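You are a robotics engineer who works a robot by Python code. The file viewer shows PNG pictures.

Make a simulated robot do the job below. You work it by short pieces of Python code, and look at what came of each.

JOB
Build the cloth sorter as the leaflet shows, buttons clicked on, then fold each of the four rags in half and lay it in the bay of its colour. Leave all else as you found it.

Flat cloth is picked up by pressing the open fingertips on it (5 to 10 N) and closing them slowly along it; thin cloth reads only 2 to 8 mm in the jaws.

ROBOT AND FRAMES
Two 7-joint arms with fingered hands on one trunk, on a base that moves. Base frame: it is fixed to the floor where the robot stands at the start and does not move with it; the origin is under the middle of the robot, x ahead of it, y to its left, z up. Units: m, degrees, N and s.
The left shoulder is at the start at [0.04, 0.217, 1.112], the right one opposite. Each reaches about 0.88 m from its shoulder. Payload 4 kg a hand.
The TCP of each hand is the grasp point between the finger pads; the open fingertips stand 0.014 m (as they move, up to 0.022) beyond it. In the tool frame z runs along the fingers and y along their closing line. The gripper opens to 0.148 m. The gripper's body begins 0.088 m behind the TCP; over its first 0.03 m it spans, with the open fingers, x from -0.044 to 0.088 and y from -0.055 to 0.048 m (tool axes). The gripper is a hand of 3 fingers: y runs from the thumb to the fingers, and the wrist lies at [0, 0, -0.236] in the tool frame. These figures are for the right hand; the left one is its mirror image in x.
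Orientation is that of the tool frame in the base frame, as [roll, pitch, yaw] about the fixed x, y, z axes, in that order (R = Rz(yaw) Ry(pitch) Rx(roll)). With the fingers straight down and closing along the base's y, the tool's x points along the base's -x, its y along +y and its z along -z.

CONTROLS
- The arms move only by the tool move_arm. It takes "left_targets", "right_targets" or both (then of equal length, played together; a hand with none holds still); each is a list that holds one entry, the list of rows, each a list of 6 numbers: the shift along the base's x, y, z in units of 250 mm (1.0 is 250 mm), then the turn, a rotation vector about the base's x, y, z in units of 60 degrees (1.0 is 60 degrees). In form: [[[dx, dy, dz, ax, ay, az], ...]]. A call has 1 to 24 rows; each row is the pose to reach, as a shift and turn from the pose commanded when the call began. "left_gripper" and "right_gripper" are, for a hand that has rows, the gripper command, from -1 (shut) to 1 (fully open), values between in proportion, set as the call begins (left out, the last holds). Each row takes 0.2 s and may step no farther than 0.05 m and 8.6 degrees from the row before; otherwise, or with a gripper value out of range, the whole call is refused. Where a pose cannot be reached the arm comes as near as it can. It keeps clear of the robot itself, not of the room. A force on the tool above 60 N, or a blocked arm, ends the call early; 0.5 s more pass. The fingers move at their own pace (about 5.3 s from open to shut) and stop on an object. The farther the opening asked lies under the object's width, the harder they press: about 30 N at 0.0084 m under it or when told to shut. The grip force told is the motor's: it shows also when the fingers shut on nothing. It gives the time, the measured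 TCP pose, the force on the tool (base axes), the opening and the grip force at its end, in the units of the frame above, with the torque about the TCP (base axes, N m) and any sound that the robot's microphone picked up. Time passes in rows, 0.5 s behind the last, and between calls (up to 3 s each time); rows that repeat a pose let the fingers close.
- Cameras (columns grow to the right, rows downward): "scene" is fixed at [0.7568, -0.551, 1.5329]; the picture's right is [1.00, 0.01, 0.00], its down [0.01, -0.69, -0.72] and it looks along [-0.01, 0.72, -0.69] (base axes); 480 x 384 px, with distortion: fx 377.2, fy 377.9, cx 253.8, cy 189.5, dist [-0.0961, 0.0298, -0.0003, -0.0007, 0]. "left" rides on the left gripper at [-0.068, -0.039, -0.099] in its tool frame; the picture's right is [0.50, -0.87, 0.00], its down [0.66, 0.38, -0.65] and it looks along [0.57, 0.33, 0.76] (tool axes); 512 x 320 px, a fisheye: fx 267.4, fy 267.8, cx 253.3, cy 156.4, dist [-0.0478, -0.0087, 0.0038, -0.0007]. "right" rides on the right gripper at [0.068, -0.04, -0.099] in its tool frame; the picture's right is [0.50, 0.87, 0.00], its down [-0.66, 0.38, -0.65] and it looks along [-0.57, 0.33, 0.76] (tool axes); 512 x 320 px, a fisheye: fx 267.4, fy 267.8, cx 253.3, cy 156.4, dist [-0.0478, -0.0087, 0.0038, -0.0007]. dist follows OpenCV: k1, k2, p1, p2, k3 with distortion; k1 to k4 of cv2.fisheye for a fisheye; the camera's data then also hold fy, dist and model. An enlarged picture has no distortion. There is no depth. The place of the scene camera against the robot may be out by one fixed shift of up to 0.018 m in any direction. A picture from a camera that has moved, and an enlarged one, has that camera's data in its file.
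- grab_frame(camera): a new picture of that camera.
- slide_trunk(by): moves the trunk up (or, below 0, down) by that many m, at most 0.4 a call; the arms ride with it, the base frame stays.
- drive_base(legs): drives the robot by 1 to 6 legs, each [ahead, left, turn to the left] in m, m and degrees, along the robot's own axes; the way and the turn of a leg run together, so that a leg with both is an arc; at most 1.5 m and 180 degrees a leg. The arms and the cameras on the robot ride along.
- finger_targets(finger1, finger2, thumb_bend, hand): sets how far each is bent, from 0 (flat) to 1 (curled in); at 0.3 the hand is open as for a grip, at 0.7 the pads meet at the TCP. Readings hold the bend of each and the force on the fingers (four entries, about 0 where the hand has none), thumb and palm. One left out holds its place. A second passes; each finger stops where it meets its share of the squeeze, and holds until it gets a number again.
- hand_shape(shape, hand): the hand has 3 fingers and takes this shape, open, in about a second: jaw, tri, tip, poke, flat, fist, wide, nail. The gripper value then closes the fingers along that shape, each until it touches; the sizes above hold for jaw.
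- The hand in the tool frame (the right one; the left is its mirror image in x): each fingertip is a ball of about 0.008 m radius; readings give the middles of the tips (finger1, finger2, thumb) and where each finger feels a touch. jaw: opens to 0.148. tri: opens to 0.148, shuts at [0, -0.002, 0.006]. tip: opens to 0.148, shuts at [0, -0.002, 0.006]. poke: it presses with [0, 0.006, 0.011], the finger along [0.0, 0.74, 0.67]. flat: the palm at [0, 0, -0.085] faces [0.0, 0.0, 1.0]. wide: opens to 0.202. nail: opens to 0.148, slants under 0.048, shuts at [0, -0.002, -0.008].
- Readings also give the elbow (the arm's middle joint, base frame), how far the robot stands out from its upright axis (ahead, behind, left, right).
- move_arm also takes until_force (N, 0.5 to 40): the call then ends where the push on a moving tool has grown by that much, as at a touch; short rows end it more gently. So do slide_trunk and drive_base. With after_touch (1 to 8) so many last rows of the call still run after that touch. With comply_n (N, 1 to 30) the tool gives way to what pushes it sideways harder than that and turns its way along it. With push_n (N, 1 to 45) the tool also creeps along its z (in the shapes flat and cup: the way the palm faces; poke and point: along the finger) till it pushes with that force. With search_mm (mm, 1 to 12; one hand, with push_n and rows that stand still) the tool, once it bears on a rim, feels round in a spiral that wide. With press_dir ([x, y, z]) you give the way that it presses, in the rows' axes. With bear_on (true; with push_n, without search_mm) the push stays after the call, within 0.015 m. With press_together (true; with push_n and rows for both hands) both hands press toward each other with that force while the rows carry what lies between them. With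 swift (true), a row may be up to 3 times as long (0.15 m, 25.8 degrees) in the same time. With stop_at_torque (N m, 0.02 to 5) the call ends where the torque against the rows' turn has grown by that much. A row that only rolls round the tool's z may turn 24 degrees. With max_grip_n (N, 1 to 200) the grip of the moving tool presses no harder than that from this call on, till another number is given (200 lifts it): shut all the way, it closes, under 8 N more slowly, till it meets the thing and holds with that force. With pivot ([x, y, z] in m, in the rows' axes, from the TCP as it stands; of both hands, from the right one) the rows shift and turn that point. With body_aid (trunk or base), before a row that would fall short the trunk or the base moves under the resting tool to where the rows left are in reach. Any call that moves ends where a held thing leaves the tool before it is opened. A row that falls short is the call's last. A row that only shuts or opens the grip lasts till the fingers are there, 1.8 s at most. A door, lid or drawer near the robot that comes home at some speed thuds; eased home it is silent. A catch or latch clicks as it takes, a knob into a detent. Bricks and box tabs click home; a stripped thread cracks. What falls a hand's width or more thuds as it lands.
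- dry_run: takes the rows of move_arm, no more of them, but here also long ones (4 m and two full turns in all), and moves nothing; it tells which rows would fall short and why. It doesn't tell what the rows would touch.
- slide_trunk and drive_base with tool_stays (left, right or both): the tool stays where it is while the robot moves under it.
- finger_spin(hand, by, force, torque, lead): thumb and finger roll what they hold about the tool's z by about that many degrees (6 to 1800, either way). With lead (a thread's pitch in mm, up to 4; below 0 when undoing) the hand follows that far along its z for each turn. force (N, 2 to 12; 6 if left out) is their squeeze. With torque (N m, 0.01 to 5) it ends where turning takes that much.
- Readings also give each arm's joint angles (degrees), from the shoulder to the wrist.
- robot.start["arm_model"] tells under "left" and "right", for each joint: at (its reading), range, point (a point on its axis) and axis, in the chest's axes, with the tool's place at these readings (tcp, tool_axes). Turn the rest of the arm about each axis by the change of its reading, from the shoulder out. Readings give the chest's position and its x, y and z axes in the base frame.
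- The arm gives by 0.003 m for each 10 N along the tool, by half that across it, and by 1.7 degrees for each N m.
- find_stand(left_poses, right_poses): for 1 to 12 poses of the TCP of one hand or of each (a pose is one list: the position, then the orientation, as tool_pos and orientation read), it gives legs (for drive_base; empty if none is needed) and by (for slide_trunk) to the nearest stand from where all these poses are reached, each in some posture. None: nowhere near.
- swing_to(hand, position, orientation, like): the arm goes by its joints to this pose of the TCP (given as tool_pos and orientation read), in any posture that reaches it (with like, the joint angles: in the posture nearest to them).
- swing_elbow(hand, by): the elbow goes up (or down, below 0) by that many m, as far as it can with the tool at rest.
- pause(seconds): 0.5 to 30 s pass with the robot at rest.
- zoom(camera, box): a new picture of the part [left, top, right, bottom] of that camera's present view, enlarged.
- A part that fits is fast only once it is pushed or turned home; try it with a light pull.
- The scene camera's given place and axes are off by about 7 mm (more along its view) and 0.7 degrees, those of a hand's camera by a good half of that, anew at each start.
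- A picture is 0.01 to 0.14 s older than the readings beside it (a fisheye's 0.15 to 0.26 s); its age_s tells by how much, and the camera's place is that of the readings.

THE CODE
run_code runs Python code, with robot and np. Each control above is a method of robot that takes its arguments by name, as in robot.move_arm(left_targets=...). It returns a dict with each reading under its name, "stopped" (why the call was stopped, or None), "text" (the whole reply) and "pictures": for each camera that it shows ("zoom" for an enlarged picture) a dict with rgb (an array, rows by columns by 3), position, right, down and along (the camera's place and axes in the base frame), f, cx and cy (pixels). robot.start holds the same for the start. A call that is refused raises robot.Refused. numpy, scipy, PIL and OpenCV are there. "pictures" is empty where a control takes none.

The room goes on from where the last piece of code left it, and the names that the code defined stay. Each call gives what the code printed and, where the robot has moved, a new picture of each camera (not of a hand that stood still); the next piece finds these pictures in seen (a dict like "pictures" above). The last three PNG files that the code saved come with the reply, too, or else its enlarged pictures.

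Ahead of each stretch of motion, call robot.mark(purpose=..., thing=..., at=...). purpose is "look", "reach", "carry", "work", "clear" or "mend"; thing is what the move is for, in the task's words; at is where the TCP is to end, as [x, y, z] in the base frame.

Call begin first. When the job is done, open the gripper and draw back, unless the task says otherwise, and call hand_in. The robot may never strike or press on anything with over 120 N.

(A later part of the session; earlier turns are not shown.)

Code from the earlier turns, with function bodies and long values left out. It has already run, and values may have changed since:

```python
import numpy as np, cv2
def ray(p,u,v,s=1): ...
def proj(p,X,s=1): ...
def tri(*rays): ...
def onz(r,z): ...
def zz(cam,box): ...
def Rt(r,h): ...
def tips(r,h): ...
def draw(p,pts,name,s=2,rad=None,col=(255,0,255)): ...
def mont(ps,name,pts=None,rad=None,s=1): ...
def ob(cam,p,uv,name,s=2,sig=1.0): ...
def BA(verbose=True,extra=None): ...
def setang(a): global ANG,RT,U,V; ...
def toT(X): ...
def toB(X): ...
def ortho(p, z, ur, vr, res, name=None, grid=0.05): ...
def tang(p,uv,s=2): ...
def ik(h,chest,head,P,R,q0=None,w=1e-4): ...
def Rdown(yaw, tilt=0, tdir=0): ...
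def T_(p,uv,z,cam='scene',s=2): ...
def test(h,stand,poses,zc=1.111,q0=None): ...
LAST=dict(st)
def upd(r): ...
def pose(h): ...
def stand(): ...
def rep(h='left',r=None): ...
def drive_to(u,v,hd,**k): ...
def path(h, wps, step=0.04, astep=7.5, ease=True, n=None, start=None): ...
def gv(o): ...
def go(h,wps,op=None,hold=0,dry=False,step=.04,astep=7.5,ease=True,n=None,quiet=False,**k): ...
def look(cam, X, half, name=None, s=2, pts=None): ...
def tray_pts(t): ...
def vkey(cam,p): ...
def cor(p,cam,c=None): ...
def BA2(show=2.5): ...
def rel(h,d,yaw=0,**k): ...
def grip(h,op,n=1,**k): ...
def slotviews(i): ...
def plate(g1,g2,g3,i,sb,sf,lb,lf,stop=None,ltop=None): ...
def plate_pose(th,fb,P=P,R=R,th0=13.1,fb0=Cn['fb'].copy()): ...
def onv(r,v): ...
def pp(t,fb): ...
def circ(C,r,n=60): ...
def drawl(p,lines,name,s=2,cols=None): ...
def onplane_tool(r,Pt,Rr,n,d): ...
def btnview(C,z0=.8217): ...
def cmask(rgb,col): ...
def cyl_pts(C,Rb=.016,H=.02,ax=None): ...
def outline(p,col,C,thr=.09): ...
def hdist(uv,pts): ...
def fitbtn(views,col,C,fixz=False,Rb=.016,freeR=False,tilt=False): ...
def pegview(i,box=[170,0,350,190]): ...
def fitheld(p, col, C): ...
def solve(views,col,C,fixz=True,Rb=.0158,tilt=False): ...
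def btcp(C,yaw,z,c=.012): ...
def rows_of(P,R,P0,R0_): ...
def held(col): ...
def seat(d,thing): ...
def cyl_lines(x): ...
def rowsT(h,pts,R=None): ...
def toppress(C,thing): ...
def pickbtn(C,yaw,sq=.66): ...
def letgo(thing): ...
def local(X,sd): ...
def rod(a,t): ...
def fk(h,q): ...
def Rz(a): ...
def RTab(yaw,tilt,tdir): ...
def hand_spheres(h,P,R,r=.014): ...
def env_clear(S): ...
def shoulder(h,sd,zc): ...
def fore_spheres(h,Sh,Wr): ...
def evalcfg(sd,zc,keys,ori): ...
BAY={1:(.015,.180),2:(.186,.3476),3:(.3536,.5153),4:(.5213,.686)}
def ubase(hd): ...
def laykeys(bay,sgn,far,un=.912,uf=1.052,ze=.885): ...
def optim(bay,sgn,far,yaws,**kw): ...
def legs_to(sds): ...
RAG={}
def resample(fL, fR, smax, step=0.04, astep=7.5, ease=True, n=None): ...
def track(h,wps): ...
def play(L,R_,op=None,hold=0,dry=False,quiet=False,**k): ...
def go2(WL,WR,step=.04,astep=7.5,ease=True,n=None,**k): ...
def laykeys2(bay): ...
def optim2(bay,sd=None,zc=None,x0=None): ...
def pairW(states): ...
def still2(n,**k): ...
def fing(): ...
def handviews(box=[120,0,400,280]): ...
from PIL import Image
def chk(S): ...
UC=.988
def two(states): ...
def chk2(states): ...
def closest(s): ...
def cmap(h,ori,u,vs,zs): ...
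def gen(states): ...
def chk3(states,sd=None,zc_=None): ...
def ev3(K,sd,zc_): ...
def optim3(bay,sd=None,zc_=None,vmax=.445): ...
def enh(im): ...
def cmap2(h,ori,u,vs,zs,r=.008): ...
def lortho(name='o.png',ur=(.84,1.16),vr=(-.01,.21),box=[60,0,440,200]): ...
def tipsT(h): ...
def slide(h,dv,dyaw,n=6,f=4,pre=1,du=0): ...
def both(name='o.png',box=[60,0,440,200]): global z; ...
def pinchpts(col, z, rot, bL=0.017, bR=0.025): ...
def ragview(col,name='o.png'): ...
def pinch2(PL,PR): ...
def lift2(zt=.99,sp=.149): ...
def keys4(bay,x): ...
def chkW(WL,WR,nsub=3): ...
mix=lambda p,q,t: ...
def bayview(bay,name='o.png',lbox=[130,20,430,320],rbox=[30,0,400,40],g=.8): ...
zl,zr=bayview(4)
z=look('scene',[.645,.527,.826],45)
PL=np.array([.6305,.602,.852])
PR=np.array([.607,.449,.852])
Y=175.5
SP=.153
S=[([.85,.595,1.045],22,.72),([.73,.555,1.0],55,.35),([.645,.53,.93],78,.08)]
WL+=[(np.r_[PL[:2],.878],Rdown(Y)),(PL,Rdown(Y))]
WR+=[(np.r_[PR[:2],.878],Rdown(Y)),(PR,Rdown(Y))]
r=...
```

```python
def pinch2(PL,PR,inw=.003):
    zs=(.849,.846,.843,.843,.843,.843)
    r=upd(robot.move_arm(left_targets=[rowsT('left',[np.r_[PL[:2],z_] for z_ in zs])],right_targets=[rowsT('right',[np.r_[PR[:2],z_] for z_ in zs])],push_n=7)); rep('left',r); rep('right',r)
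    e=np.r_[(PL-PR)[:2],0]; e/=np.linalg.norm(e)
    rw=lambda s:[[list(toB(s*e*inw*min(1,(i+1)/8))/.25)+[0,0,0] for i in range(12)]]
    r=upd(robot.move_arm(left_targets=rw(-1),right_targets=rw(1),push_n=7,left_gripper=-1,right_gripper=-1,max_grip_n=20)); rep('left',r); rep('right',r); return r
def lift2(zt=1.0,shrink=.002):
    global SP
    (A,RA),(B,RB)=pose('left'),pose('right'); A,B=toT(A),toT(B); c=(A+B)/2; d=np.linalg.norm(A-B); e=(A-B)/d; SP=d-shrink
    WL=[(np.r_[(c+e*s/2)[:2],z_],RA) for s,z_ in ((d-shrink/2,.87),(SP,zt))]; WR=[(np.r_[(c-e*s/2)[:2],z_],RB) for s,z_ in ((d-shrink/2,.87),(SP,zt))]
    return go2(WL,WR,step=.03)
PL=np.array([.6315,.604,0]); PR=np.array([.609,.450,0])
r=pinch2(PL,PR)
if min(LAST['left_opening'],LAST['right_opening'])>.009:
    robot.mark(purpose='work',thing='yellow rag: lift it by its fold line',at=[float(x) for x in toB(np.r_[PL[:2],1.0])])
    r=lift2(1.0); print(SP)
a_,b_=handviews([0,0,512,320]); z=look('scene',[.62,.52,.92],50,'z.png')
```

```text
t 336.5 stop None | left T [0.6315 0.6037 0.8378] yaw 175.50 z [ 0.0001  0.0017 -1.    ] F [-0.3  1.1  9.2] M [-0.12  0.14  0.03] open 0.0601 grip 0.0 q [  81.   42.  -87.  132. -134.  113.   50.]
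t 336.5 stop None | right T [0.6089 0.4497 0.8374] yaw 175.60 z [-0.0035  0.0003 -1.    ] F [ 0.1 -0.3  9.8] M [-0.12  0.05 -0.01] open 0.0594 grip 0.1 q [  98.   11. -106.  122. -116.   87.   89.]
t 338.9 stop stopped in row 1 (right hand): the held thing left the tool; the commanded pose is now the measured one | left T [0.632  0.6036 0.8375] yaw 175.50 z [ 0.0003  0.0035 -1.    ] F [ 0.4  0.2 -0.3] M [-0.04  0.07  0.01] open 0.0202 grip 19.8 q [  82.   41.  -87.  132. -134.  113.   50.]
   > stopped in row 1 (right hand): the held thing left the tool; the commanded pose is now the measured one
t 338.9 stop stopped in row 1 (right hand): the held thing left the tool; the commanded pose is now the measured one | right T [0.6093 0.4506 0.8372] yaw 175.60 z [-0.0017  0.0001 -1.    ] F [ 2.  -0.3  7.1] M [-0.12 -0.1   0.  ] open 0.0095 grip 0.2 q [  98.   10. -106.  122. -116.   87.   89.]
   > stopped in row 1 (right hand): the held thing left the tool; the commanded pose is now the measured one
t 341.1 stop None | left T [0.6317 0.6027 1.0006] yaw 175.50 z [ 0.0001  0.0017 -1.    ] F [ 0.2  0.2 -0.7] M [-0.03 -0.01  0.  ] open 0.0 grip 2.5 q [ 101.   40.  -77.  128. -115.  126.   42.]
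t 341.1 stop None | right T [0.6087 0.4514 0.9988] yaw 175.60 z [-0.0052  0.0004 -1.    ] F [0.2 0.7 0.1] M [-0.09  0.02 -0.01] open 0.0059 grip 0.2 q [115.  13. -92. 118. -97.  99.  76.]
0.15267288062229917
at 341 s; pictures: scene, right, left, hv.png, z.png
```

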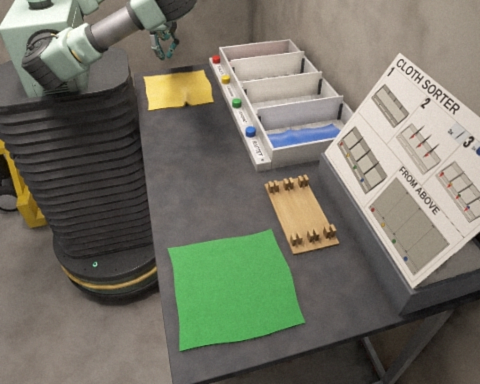

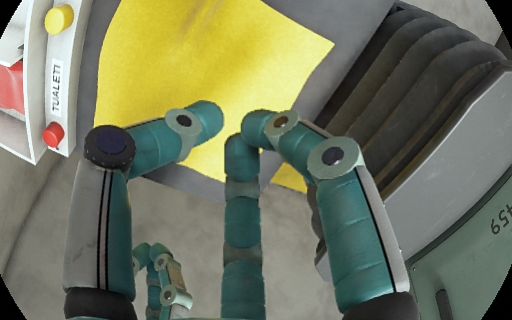

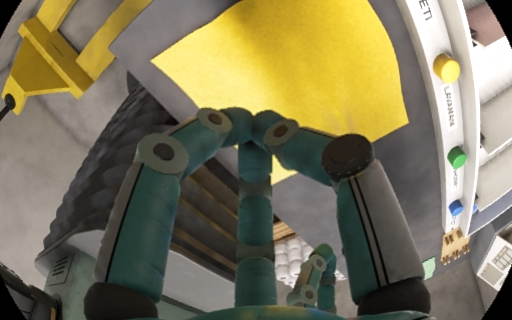

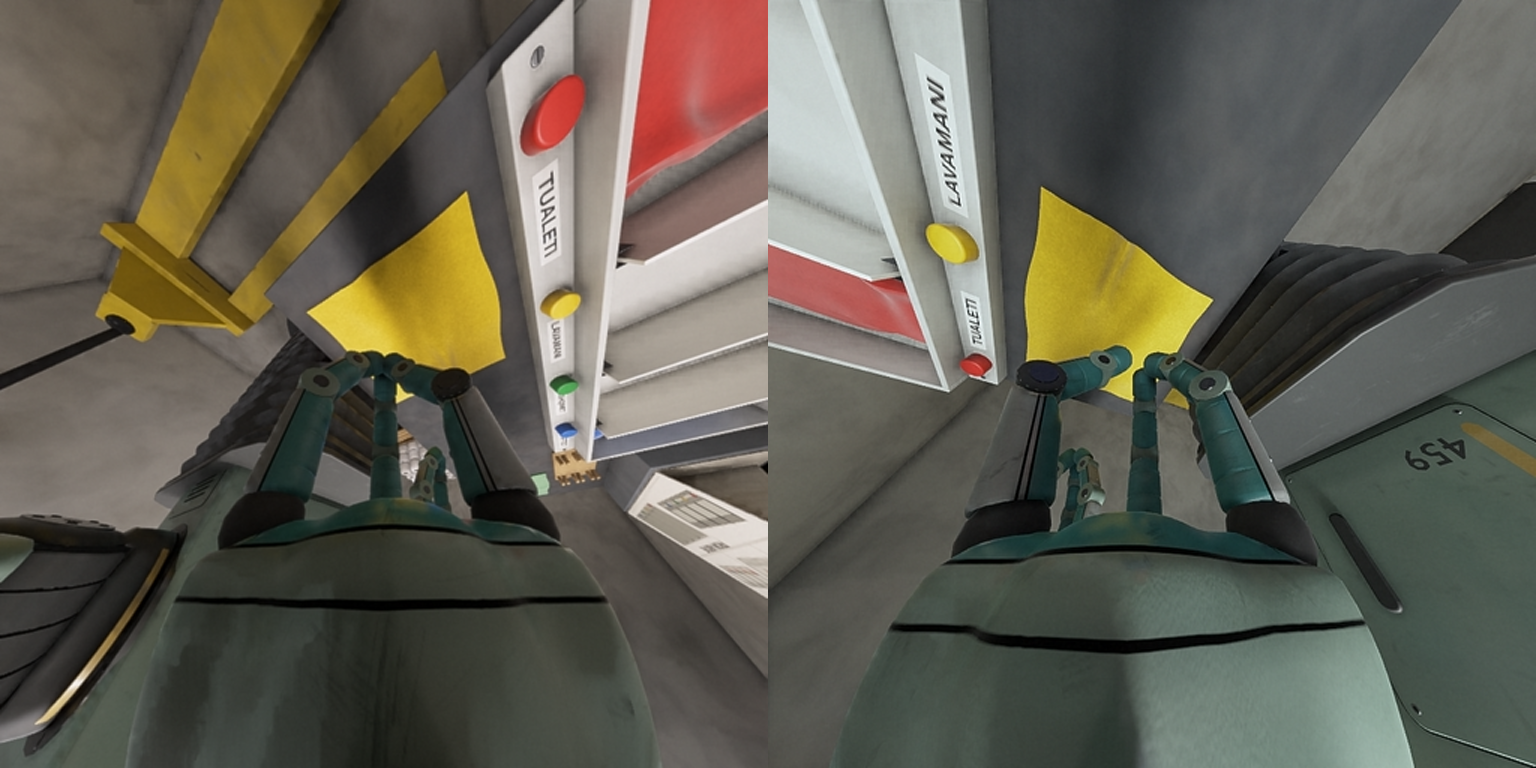

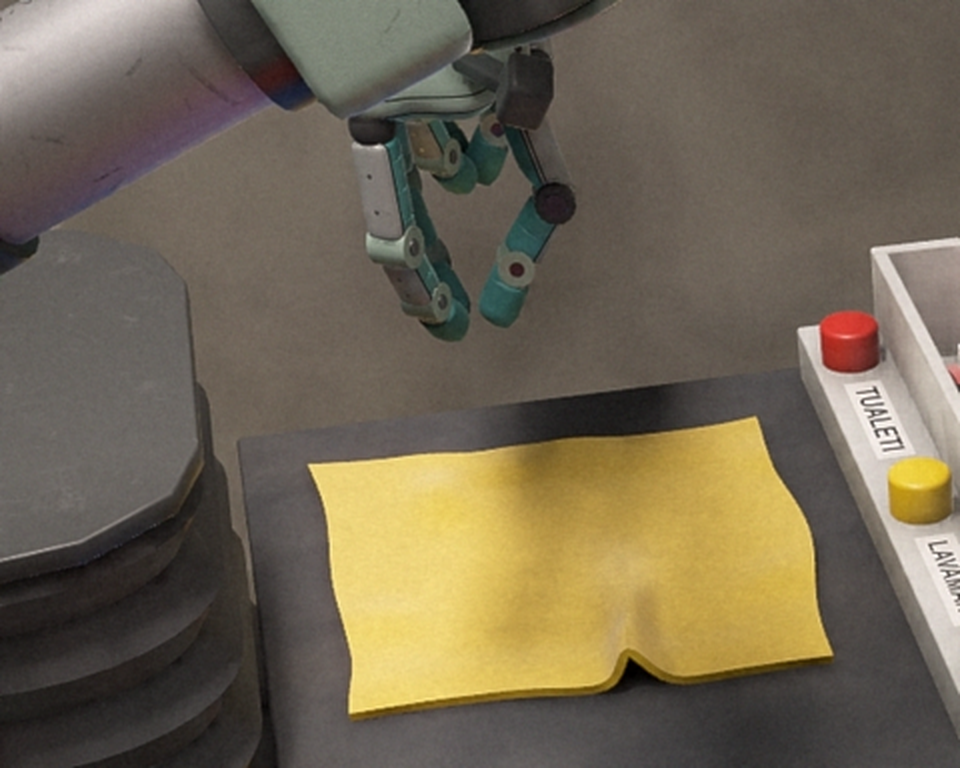

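```python
a_=zz('left',[100,0,460,240]); b_=zz('right',[50,0,400,240]); z=look('scene',[.645,.527,.826],45)
ims=[ortho(cor(p,c),.826,(.49,.80),(.37,.69),.0006) for p,c in ((a_,'left'),(b_,'right'),(z,'scene'))]
Image.fromarray(np.hstack(ims)).save('o.png'); print(LAST['right_bend'],LAST['left_bend'],LAST['right_fingertips'])
```

```text
[0.7, 0.7, 0.65] [0.69, 0.69, 0.7] [[0.0056, 0.0033, 0.0071], [-0.0066, 0.0025, 0.0067], [0.0004, -0.018, 0.0057]]
at 341 s; pictures: o.png
```

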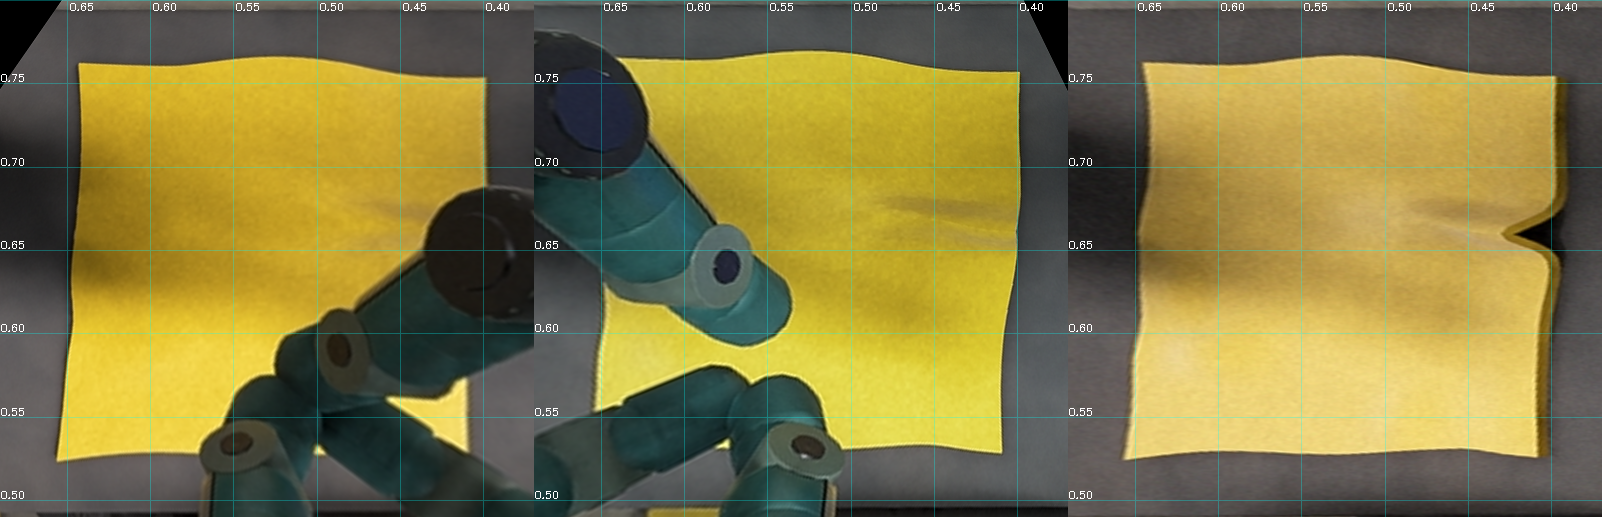

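```python
PL=np.array([.6145,.606,.853]); PR=np.array([.6065,.450,.853]); Y=178
robot.mark(purpose='mend',thing='yellow rag: pinch again, deeper',at=[float(x) for x in toB(PL)])
r=go2([(np.r_[PL[:2],.89],Rdown(Y)),(PL,Rdown(Y))],[(np.r_[PR[:2],.89],Rdown(Y)),(PR,Rdown(Y))],op=.026)
for h in ('left','right'):
    r=upd(robot.finger_targets(thumb_bend=.43,hand=h)); print(h,LAST[h+'_bend'],tipsT(h).round(4))
def press2(PL,PR,f=7):
    zs=(.849,.846,.843,.843,.843,.843)
    r=upd(robot.move_arm(left_targets=[rowsT('left',[np.r_[PL[:2],z_] for z_ in zs])],right_targets=[rowsT('right',[np.r_[PR[:2],z_] for z_ in zs])],push_n=f,press_dir=[0,0,-1])); rep('left',r); rep('right',r); return r
r=press2(PL,PR); print(tipsT('left').round(4),tipsT('right').round(4),LAST['left_finger forces'],LAST['right_finger forces'])
a_,b_=handviews([60,0,470,320])
```

```text
t 342.9 stop None | left T [0.6142 0.6063 0.853 ] yaw 177.80 z [-0.0034  0.0019 -1.    ] F [ 0.6 -0.2  0.1] M [0.02 0.08 0.02] open 0.027 grip 0.0 q [  83.   42.  -86.  136. -132.  115.   54.]
t 342.9 stop None | right T [0.6065 0.4502 0.8525] yaw 178.10 z [ 0.0017 -0.0001 -1.    ] F [0.2 0.9 0. ] M [-0.16  0.    0.  ] open 0.0257 grip 0.0 q [ 100.   11. -105.  123. -115.   88.   87.]
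left [0.63, 0.63, 0.45] [[0.6042 0.6246 0.8468]
 [0.6038 0.588  0.8471]
 [0.6722 0.6041 0.8467]]
right [0.63, 0.63, 0.44] [[0.5956 0.4325 0.846 ]
 [0.5963 0.4686 0.8459]
 [0.6634 0.4482 0.8466]]
t 346.6 stop None | left T [0.6139 0.6057 0.8373] yaw 177.90 z [-0.0017  0.0018 -1.    ] F [-1.   1.1  8. ] M [-0.04  0.1   0.06] open 0.056 grip 0.0 q [  81.   42.  -87.  136. -134.  113.   55.]
t 346.6 stop None | right T [0.6066 0.4501 0.8379] yaw 178.20 z [ 0.0017 -0.0001 -1.    ] F [-0.8  0.5  4. ] M [-0.06  0.01  0.  ] open 0.0554 grip 0.1 q [  98.   10. -106.  123. -117.   88.   87.]
[[0.6037 0.6239 0.8311]
 [0.6033 0.5873 0.8314]
 [0.6717 0.6035 0.831 ]] [[0.5957 0.4324 0.8316]
 [0.5963 0.4686 0.8315]
 [0.6644 0.4492 0.8322]] [0.0, 0.1, 0.1, 0.1, 0.0, 0.1] [0.0, 0.0, 0.1, 0.0, 0.0, 0.0]
at 347 s; pictures: scene, right, left, hv.png
```

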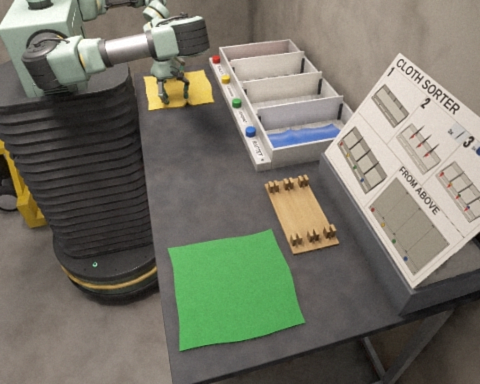

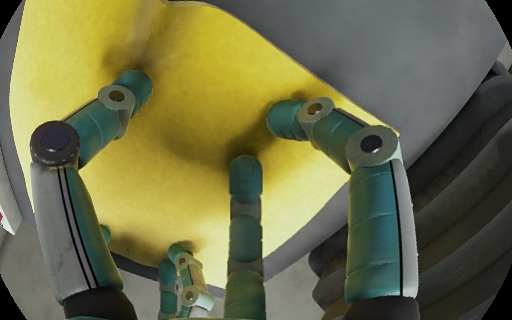

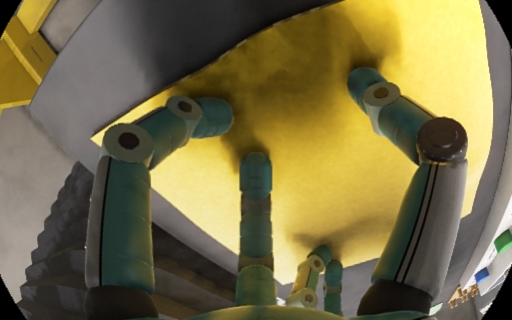

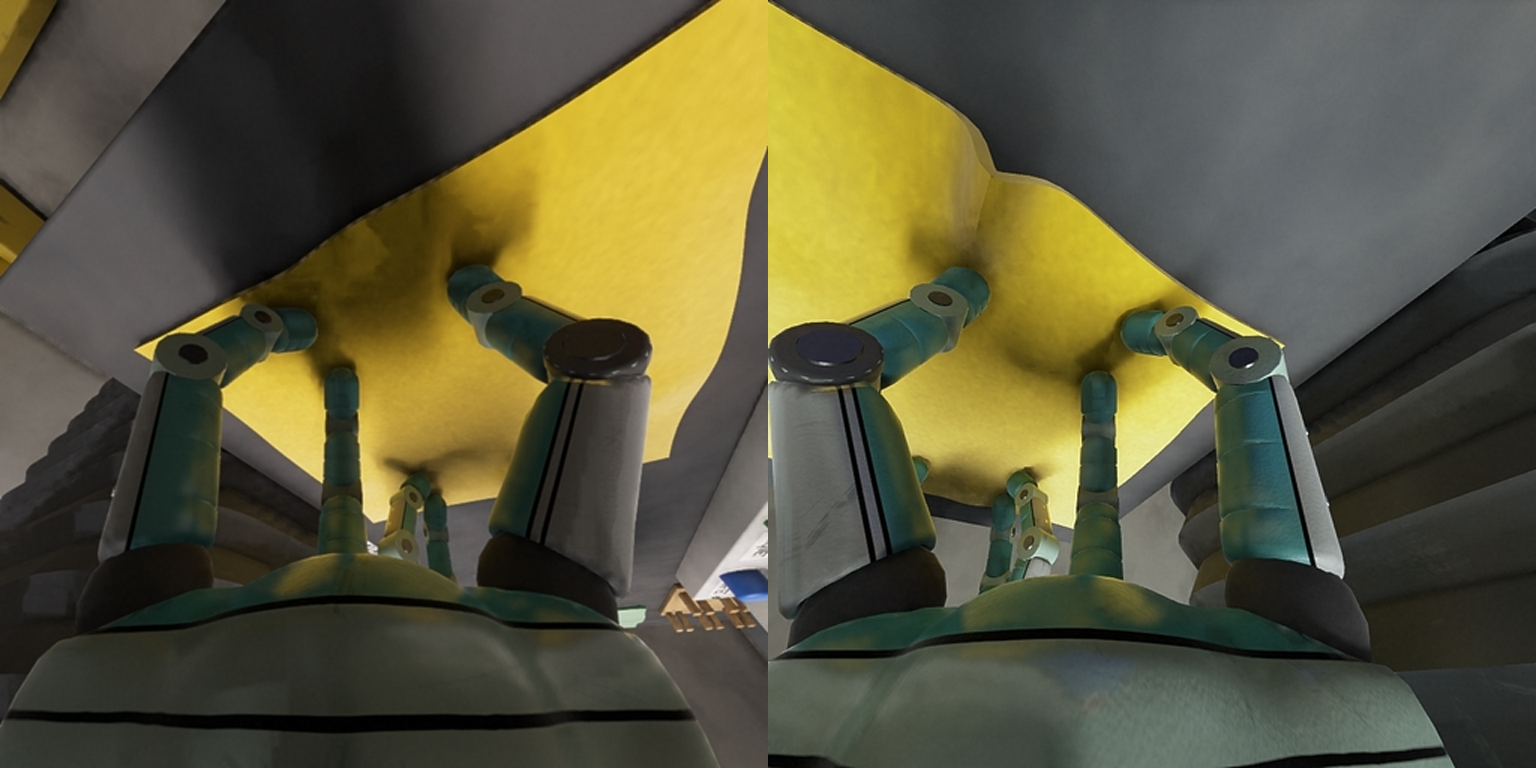

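```python
r=still2(3,push_n=9,press_dir=[0,0,-1])
for h in ('right','left'):
    r=upd(robot.finger_targets(thumb_bend=.61,hand=h)); print(h,LAST[h+'_bend'],LAST[h+'_ft_force'],r['stopped'])
a_,b_=handviews([60,0,470,320])
```

```text
t 347.6 stop None | left T [0.6138 0.6056 0.8372] yaw 177.90 z [ 0.0001  0.0017 -1.    ] F [-0.8  1.5 10. ] M [-0.05  0.12  0.06] open 0.056 grip 0.2 q [  81.   42.  -87.  136. -134.  113.   55.]
t 347.6 stop None | right T [0.6065 0.4501 0.8373] yaw 178.10 z [ 0.0018  0.0017 -1.    ] F [-1.   0.5  7.5] M [-0.13  0.07 -0.01] open 0.0554 grip 0.1 q [  98.   10. -106.  123. -117.   88.   87.]
right [0.63, 0.63, 0.59] [2.0, 1.3, 10.0] None
left [0.62, 0.63, 0.59] [1.5, 1.4, 9.3] None
at 350 s; pictures: scene, right, left, hv.png
```

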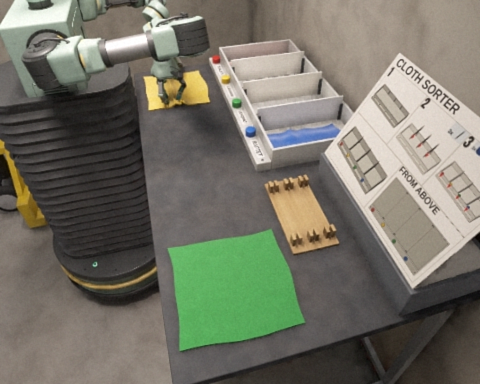

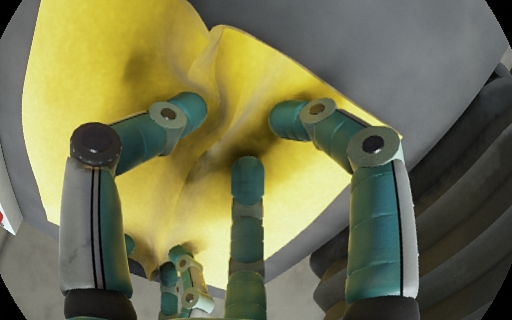

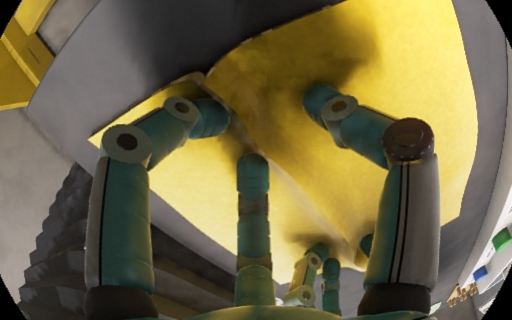

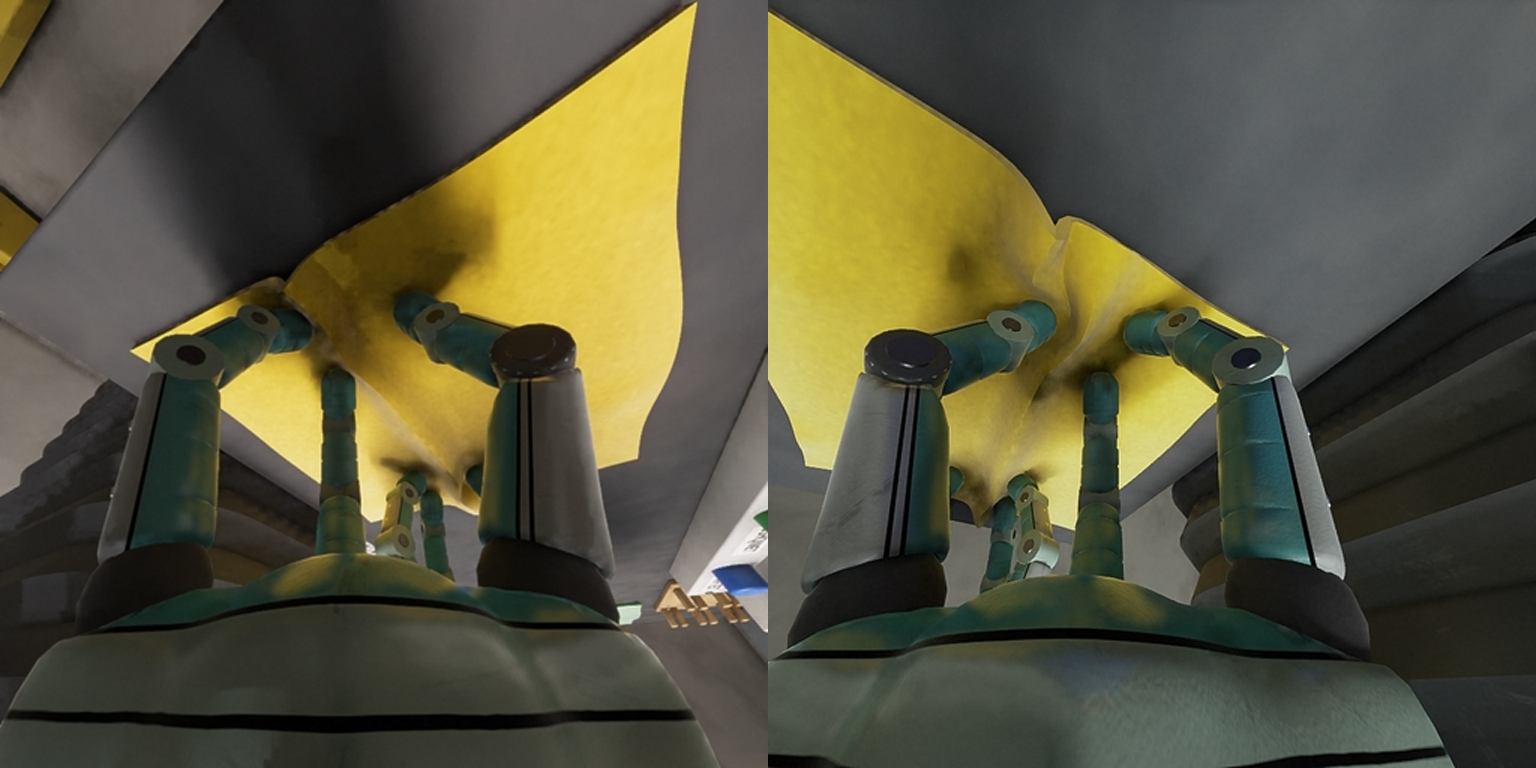

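```python
r=still2(7,push_n=8,press_dir=[0,0,-1],left_gripper=-1,right_gripper=-1,max_grip_n=20)
print(LAST['left_bend'],LAST['right_bend'])
ok=(not r['stopped']) and min(LAST['left_opening'],LAST['right_opening'])>.006 and min(LAST['left_finger_force'],LAST['right_finger_force'])>10
a_,b_=handviews([130,30,400,250])
print(ok)
```

```text
t 352.8 stop None | left T [0.6138 0.6054 0.8345] yaw 178.00 z [ 0.0035 -0.0001 -1.    ] F [-1.4  1.3  8.4] M [0.03 0.05 0.04] open 0.0211 grip 20.1 q [  80.   42.  -88.  136. -135.  113.   55.]
t 352.8 stop None | right T [0.6074 0.45   0.8342] yaw 178.10 z [ 0.0088  0.0015 -1.    ] F [ 1.7 -0.6  8.5] M [-0.13 -0.21 -0.01] open 0.0202 grip 19.6 q [  98.   10. -106.  123. -118.   87.   88.]
[0.72, 0.72, 0.63] [0.72, 0.72, 0.64]
True
at 353 s; pictures: scene, right, left, hv.png
```

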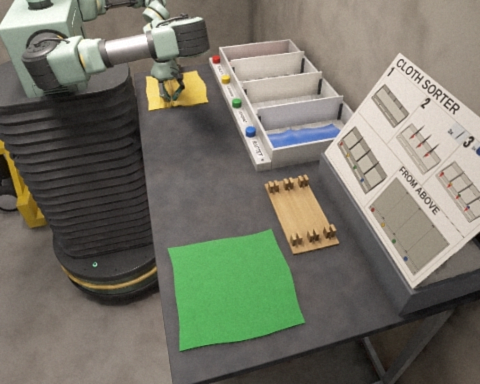

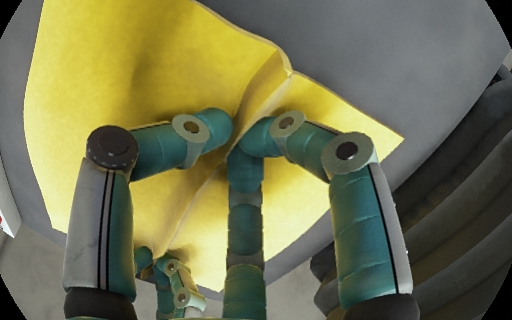

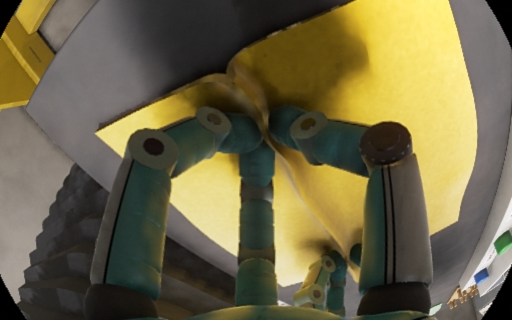

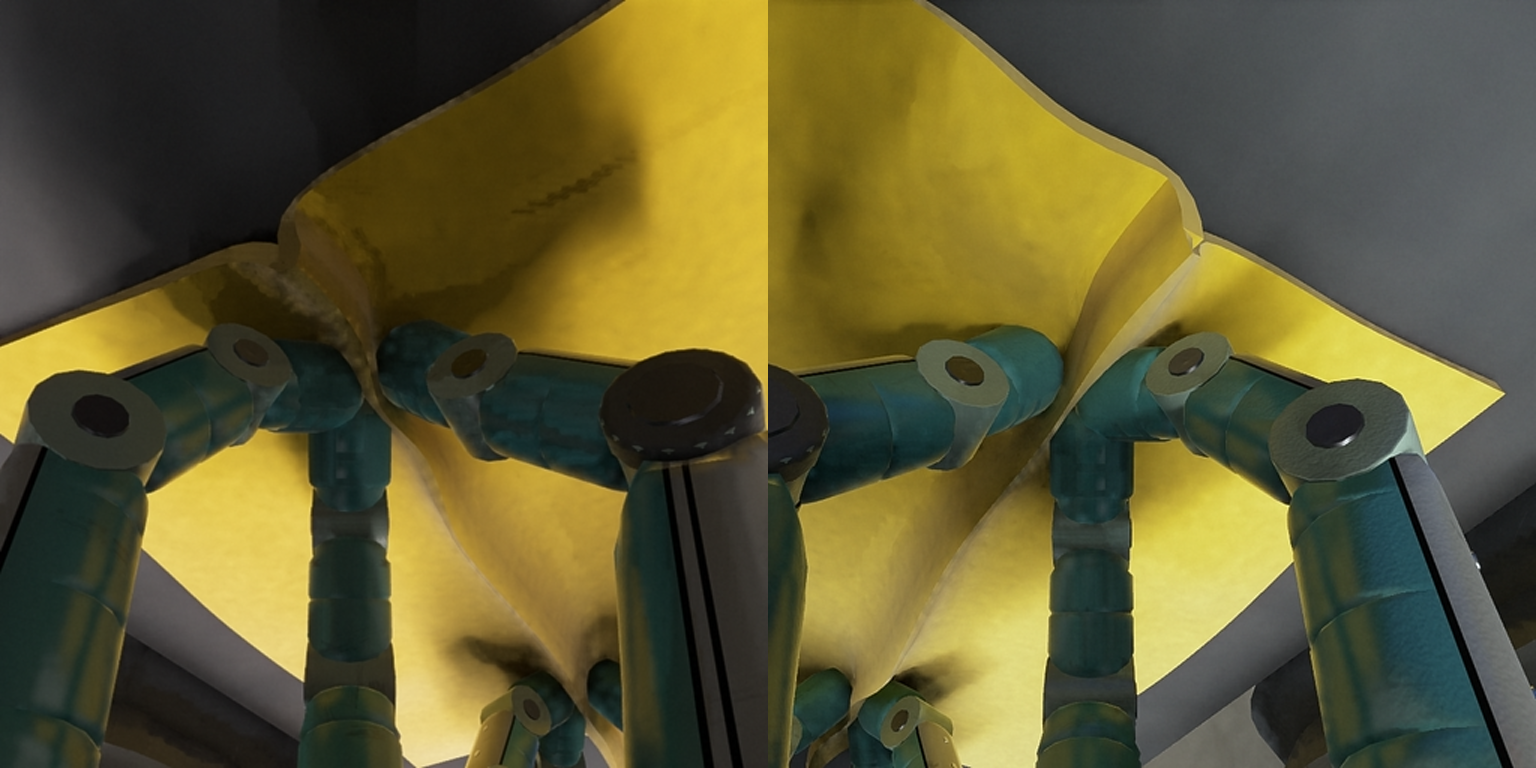

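```python
robot.mark(purpose='work',thing='yellow rag: lift it by its fold line',at=[float(x) for x in toB(np.r_[PL[:2],1.0])])
r=lift2(1.0,shrink=.003); print(SP,LAST['left_bend'],LAST['right_bend'])
a_,b_=handviews([0,0,512,320]); z=look('scene',[.62,.52,.92],50,'z.png')
```

```text
t 354.8 stop None | left T [0.614  0.6046 0.9975] yaw 177.90 z [ 0. -0. -1.] F [ 0.5  0.3 -0.9] M [-0.04  0.07 -0.01] open 0.0182 grip 19.9 q [ 100.   40.  -75.  132. -114.  126.   48.]
t 354.8 stop None | right T [0.6064 0.4516 0.9969] yaw 178.20 z [ 0.0017 -0.0001 -1.    ] F [-0.2  0.6 -0.5] M [-0.09 -0.05  0.  ] open 0.0198 grip 19.8 q [114.  13. -92. 119. -98.  99.  75.]
0.15246645940523632 [0.72, 0.72, 0.64] [0.72, 0.72, 0.64]
at 356 s; pictures: scene, right, left, hv.png, z.png
```

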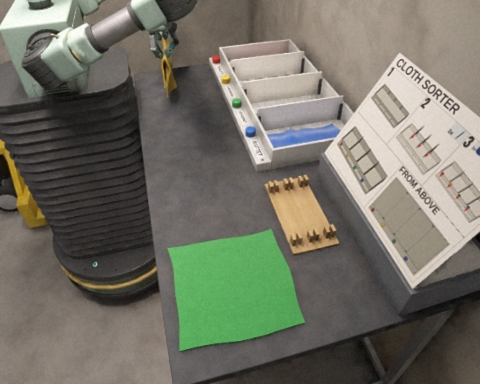

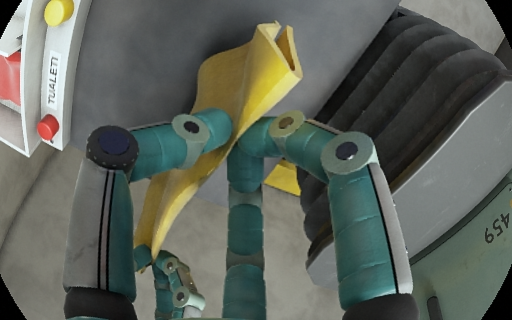

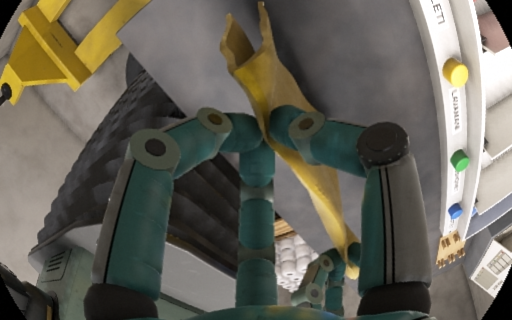

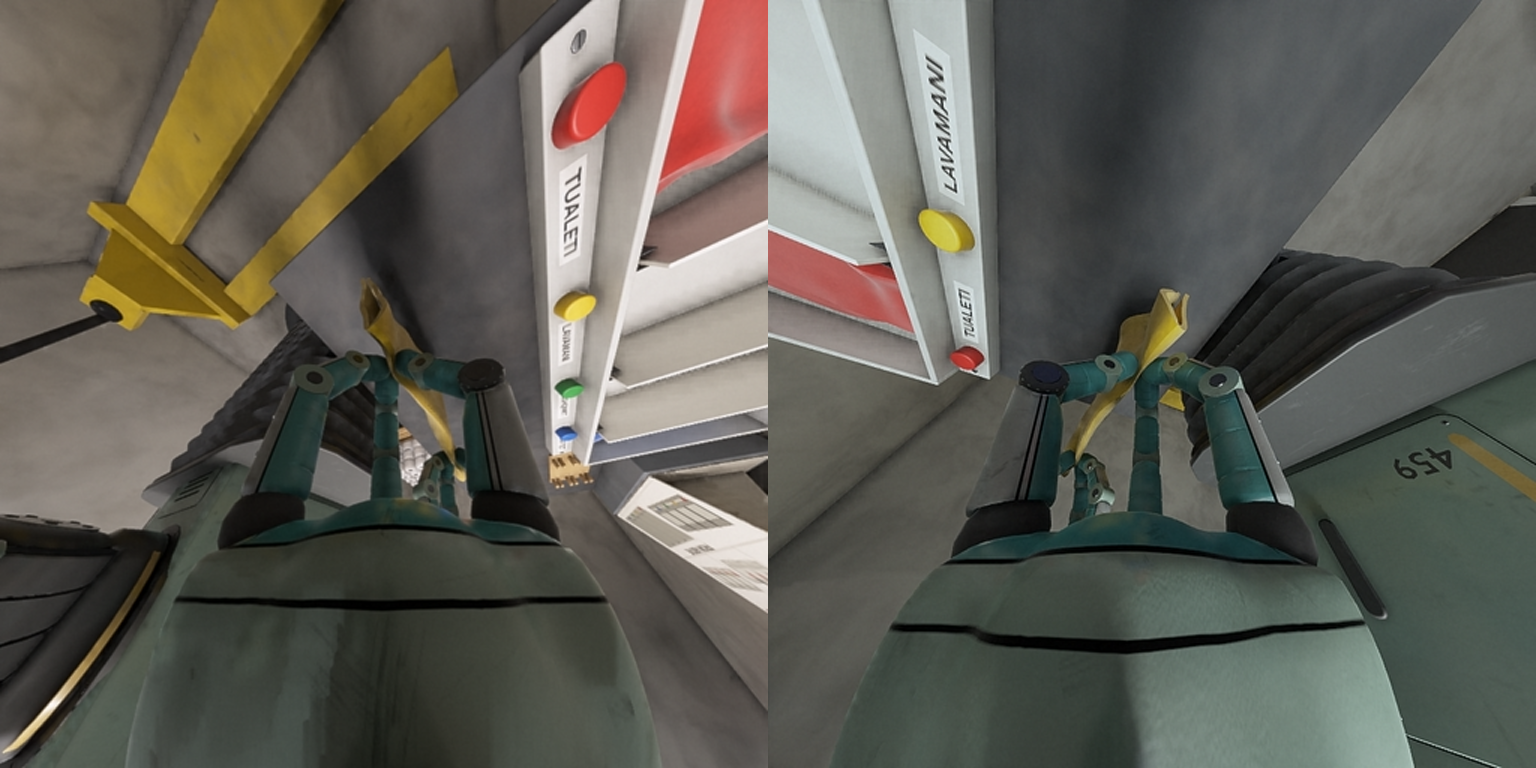

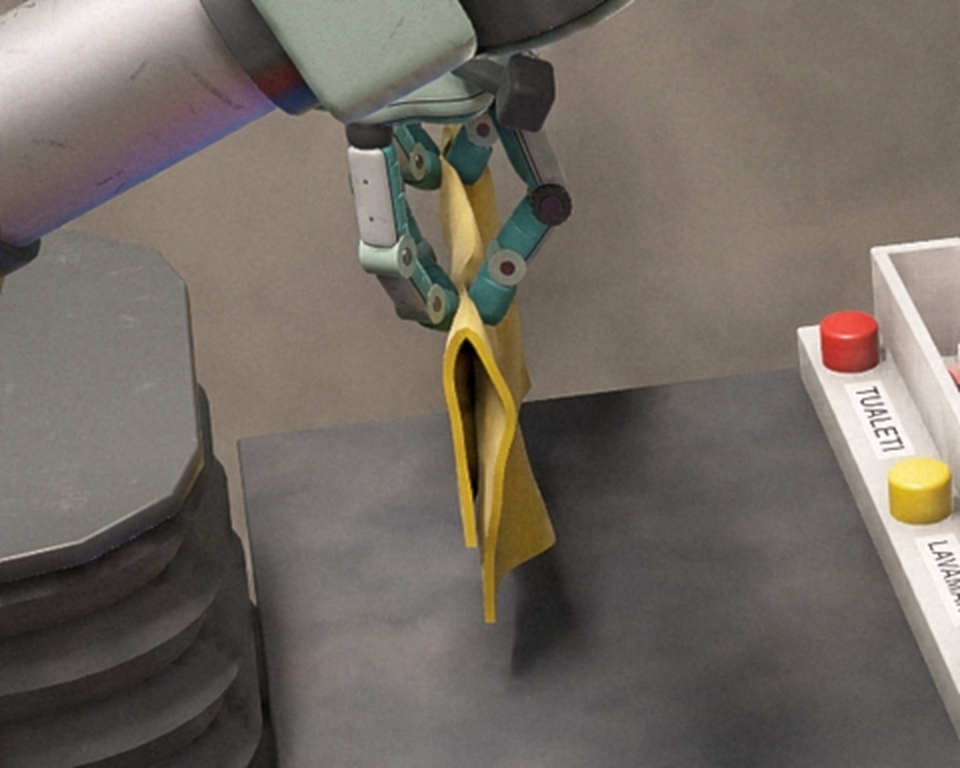

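```python
zc=cor(z,'scene'); TR=toT(pose('right')[0])
for nm,s_ in (('finger',(470,546)),('thumb',(490,622)),('top',(466,330))): print(nm,(onv(ray(zc,*s_,s=2),.406)-TR).round(3))
zl=zz('left',[190,0,310,110]); draw(cor(zl,'left'),[],'a.png',s=2)
legs=legs_to([(.247,.44,-14)]); print(legs)
```

```text
finger [-0.012 -0.046 -0.093]
thumb [-0.009 -0.046 -0.133]
top [ 0.003 -0.046  0.007]
min clearance table, jack, pallet [0.019 0.023 0.735]
[[-0.022049421362075175, -0.010308559747420658, -13.799999999999997]]
at 357 s; pictures: a.png
```

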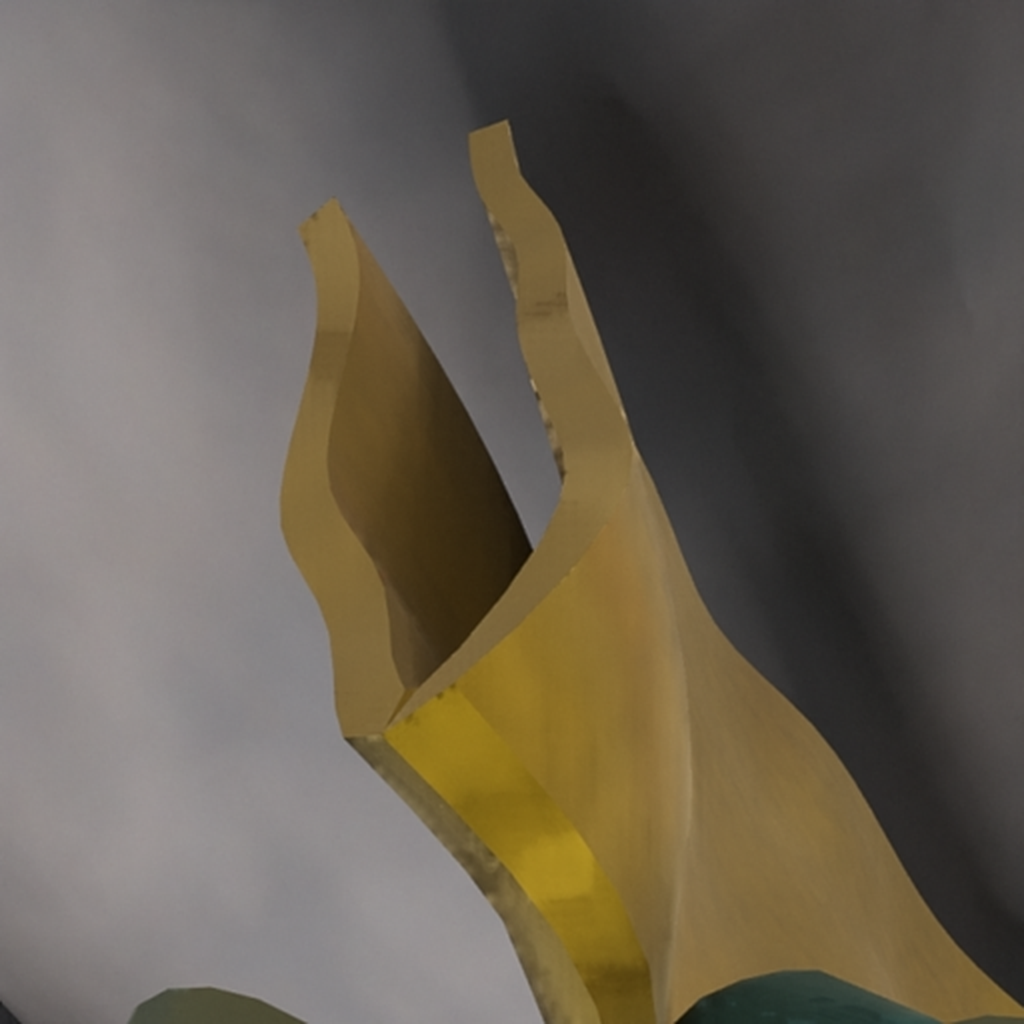

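```python
robot.mark(purpose='carry',thing='yellow rag',at=[float(x) for x in toB([UC-.075,.428,.893])])
r=upd(robot.drive_base(legs=legs)); print(r['stopped'],stand(),LAST['chest position']); rep('left'); rep('right')
SP=.151
def keys3(bay,x):
    a,b=BAY[bay]; top=.913; b=b+.003
    oL0=(90+x[0],x[1],x[2]); oR0=(90+x[3],x[4],x[5]); oL1=(90+x[6],x[7],x[8]); oR1=(90+x[9],x[10],x[11])
    K=[]
    for v,zL,zR,t in ((b+.042,top+.14,top+.14,0),(b+.04,top+.092,top+.092,0),(b+.002,top+.068,top+.068,.1),(b-.04,top+.03,top+.027,.45),(a+.095,.905,.907,.8),(a+.07,.886,.895,1)):
        K.append((v,zL,mix(oL0,oL1,t),v,zR,mix(oR0,oR1,t),UC))
    return K
O3=optim3(3,stand(),LAST['chest position'][2]); K=keys3(3,O3[2]); ORI={'left':K[0][2],'right':K[0][5]}
A,B=toT(pose('left')[0]),toT(pose('right')[0]); print((A+B)/2,np.degrees(np.arctan2(*(A-B)[1::-1])))
S=[([.70,.47,1.05],55,.2),([.80,.52,1.07],30,.5),([.90,.555,1.07],10,.82)]
CL,CR=pairW(S); GL,GR=gen(K); chkW(CL+GL,CR+GR); r=go2(CL+GL,CR+GR,dry=True)
```

```text
None [  0.2466   0.4415 -14.1   ] [0.1155, 0.4926, 1.1105]
t 358.6 stop None | left T [0.6188 0.511  0.9978] yaw 164.30 z [ 0.0017 -0.0005 -1.    ] F [ 0.5  0.3 -0.8] M [-0.04  0.07  0.  ] open 0.0176 grip 20.3 q [ 100.   40.  -75.  132. -114.  126.   48.]
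t 358.6 stop None | right T [0.5756 0.3636 0.9975] yaw 164.50 z [ 0.0017 -0.0005 -1.    ] F [-0.2  0.7 -0.3] M [-0.12 -0.04 -0.01] open 0.0194 grip 20.0 q [114.  13. -92. 119. -98.  99.  75.]
bay 3 cost 2.7 stand [  0.247   0.442 -14.1  ] zc 1.111 [ -1.  31. -17.   0.  38.  21.  -9.  34. -26.   1.  22.  15.]
[[0.628 0.628 0.031 0.126 0.126]
 [0.619 0.619 0.034 0.082 0.079]
 [0.619 0.606 0.033 0.047 0.049]
 [0.62  0.606 0.03  0.02  0.024]
 [0.623 0.616 0.025 0.018 0.024]
 [0.628 0.62  0.022 0.024 0.012]]
[0.5972 0.4373 0.9977] 73.66111177085143
[[0.434 0.469 0.045 0.154 0.218]
 [0.507 0.523 0.049 0.143 0.181]
 [0.567 0.575 0.038 0.145 0.142]
 [0.628 0.628 0.031 0.126 0.126]
 [0.619 0.619 0.034 0.082 0.079]
 [0.619 0.606 0.033 0.047 0.049]
 [0.62  0.606 0.03  0.02  0.024]
 [0.623 0.616 0.025 0.018 0.024]
 [0.628 0.62  0.022 0.024 0.012]]
20 rows: ['right hand would fall short: row 13 (row 13: joint 2 at its end (1 is at the shoulder); short by 0.003 m and 0.0 degrees; another posture of the arm reaches the last pose; with body_aid the robot looks for a place from which the rows are in reach)']
at 361 s; pictures: scene, right, left
```

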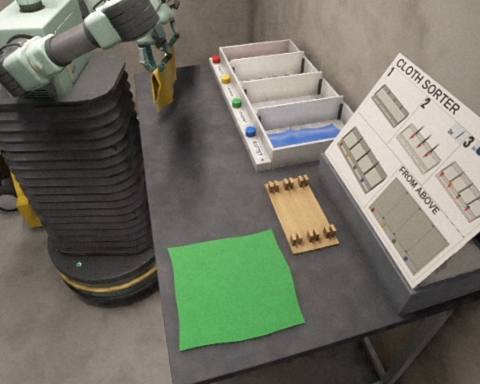

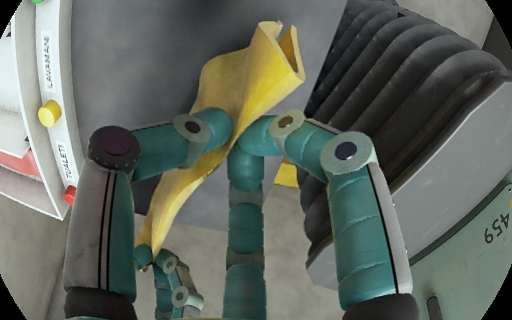

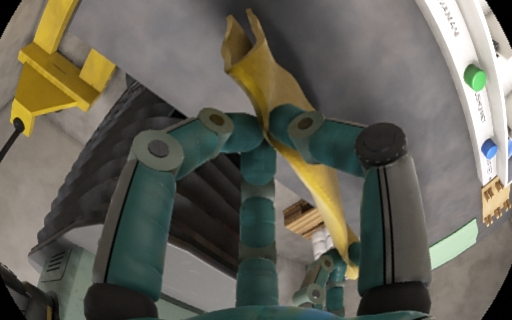

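```python
import inspect
print(K); print(S); print(O3); print(ORI); print(SP,UC)
print(stand())
```

```text
[(0.5603, 1.053, (np.float64(89.18274487143933), np.float64(30.880251806421747), np.float64(-16.845543019734507)), 0.5603, 1.053, (np.float64(90.12677919300513), np.float64(38.09816792962936), np.float64(21.471741387709546)), 0.988), (0.5583, 1.0050000000000001, (np.float64(89.18274487143933), np.float64(30.880251806421747), np.float64(-16.845543019734507)), 0.5583, 1.0050000000000001, (np.float64(90.12677919300513), np.float64(38.09816792962936), np.float64(21.471741387709546)), 0.988), (0.5203, 0.9810000000000001, (np.float64(88.34856740965023), np.float64(31.188690213493157), np.float64(-17.72132813759387)), 0.5203, 0.9810000000000001, (np.float64(90.19517392597038), np.float64(36.51669131507132), np.float64(20.781800487937883)), 0.988), (0.4783, 0.9430000000000001, (np.float64(85.42894629338844), np.float64(32.26822463824308), np.float64(-20.786576050101637)), 0.4783, 0.9400000000000001, (np.float64(90.43455549134879), np.float64(30.98152316411815), np.float64(18.36700733873706)), 0.988), (0.4486, 0.905, (np.float64(82.50932517712661), np.float64(33.347759062993006), np.float64(-23.8518239626094)), 0.4486, 0.907, (np.float64(90.67393705672717), np.float64(25.446355013164986), np.float64(15.952214189536235)), 0.988), (0.42360000000000003, 0.886, (np.float64(80.84097025354843), np.float64(33.96463587713582), np.float64(-25.60339419832812)), 0.42360000000000003, 0.895, (np.float64(90.81072652265767), np.float64(22.28340178404889), np.float64(14.572332389992908)), 0.988)]
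[([0.7, 0.47, 1.05], 55, 0.2), ([0.8, 0.52, 1.07], 30, 0.5), ([0.9, 0.555, 1.07], 10, 0.82)]
(array([  0.2466,   0.4415, -14.1   ]), 1.1105, array([ -0.8173,  30.8803, -16.8455,   0.1268,  38.0982,  21.4717,  -9.159 ,  33.9646, -25.6034,   0.8107,  22.2834,  14.5723,   0.4336, -10.    ,   1.12  ]))
{'left': (np.float64(89.18274487143933), np.float64(30.880251806421747), np.float64(-16.845543019734507)), 'right': (np.float64(90.12677919300513), np.float64(38.09816792962936), np.float64(21.471741387709546))}
0.151 0.988
[  0.2466   0.4415 -14.1   ]
at 361 s; pictures: none, as the robot has not moved
```

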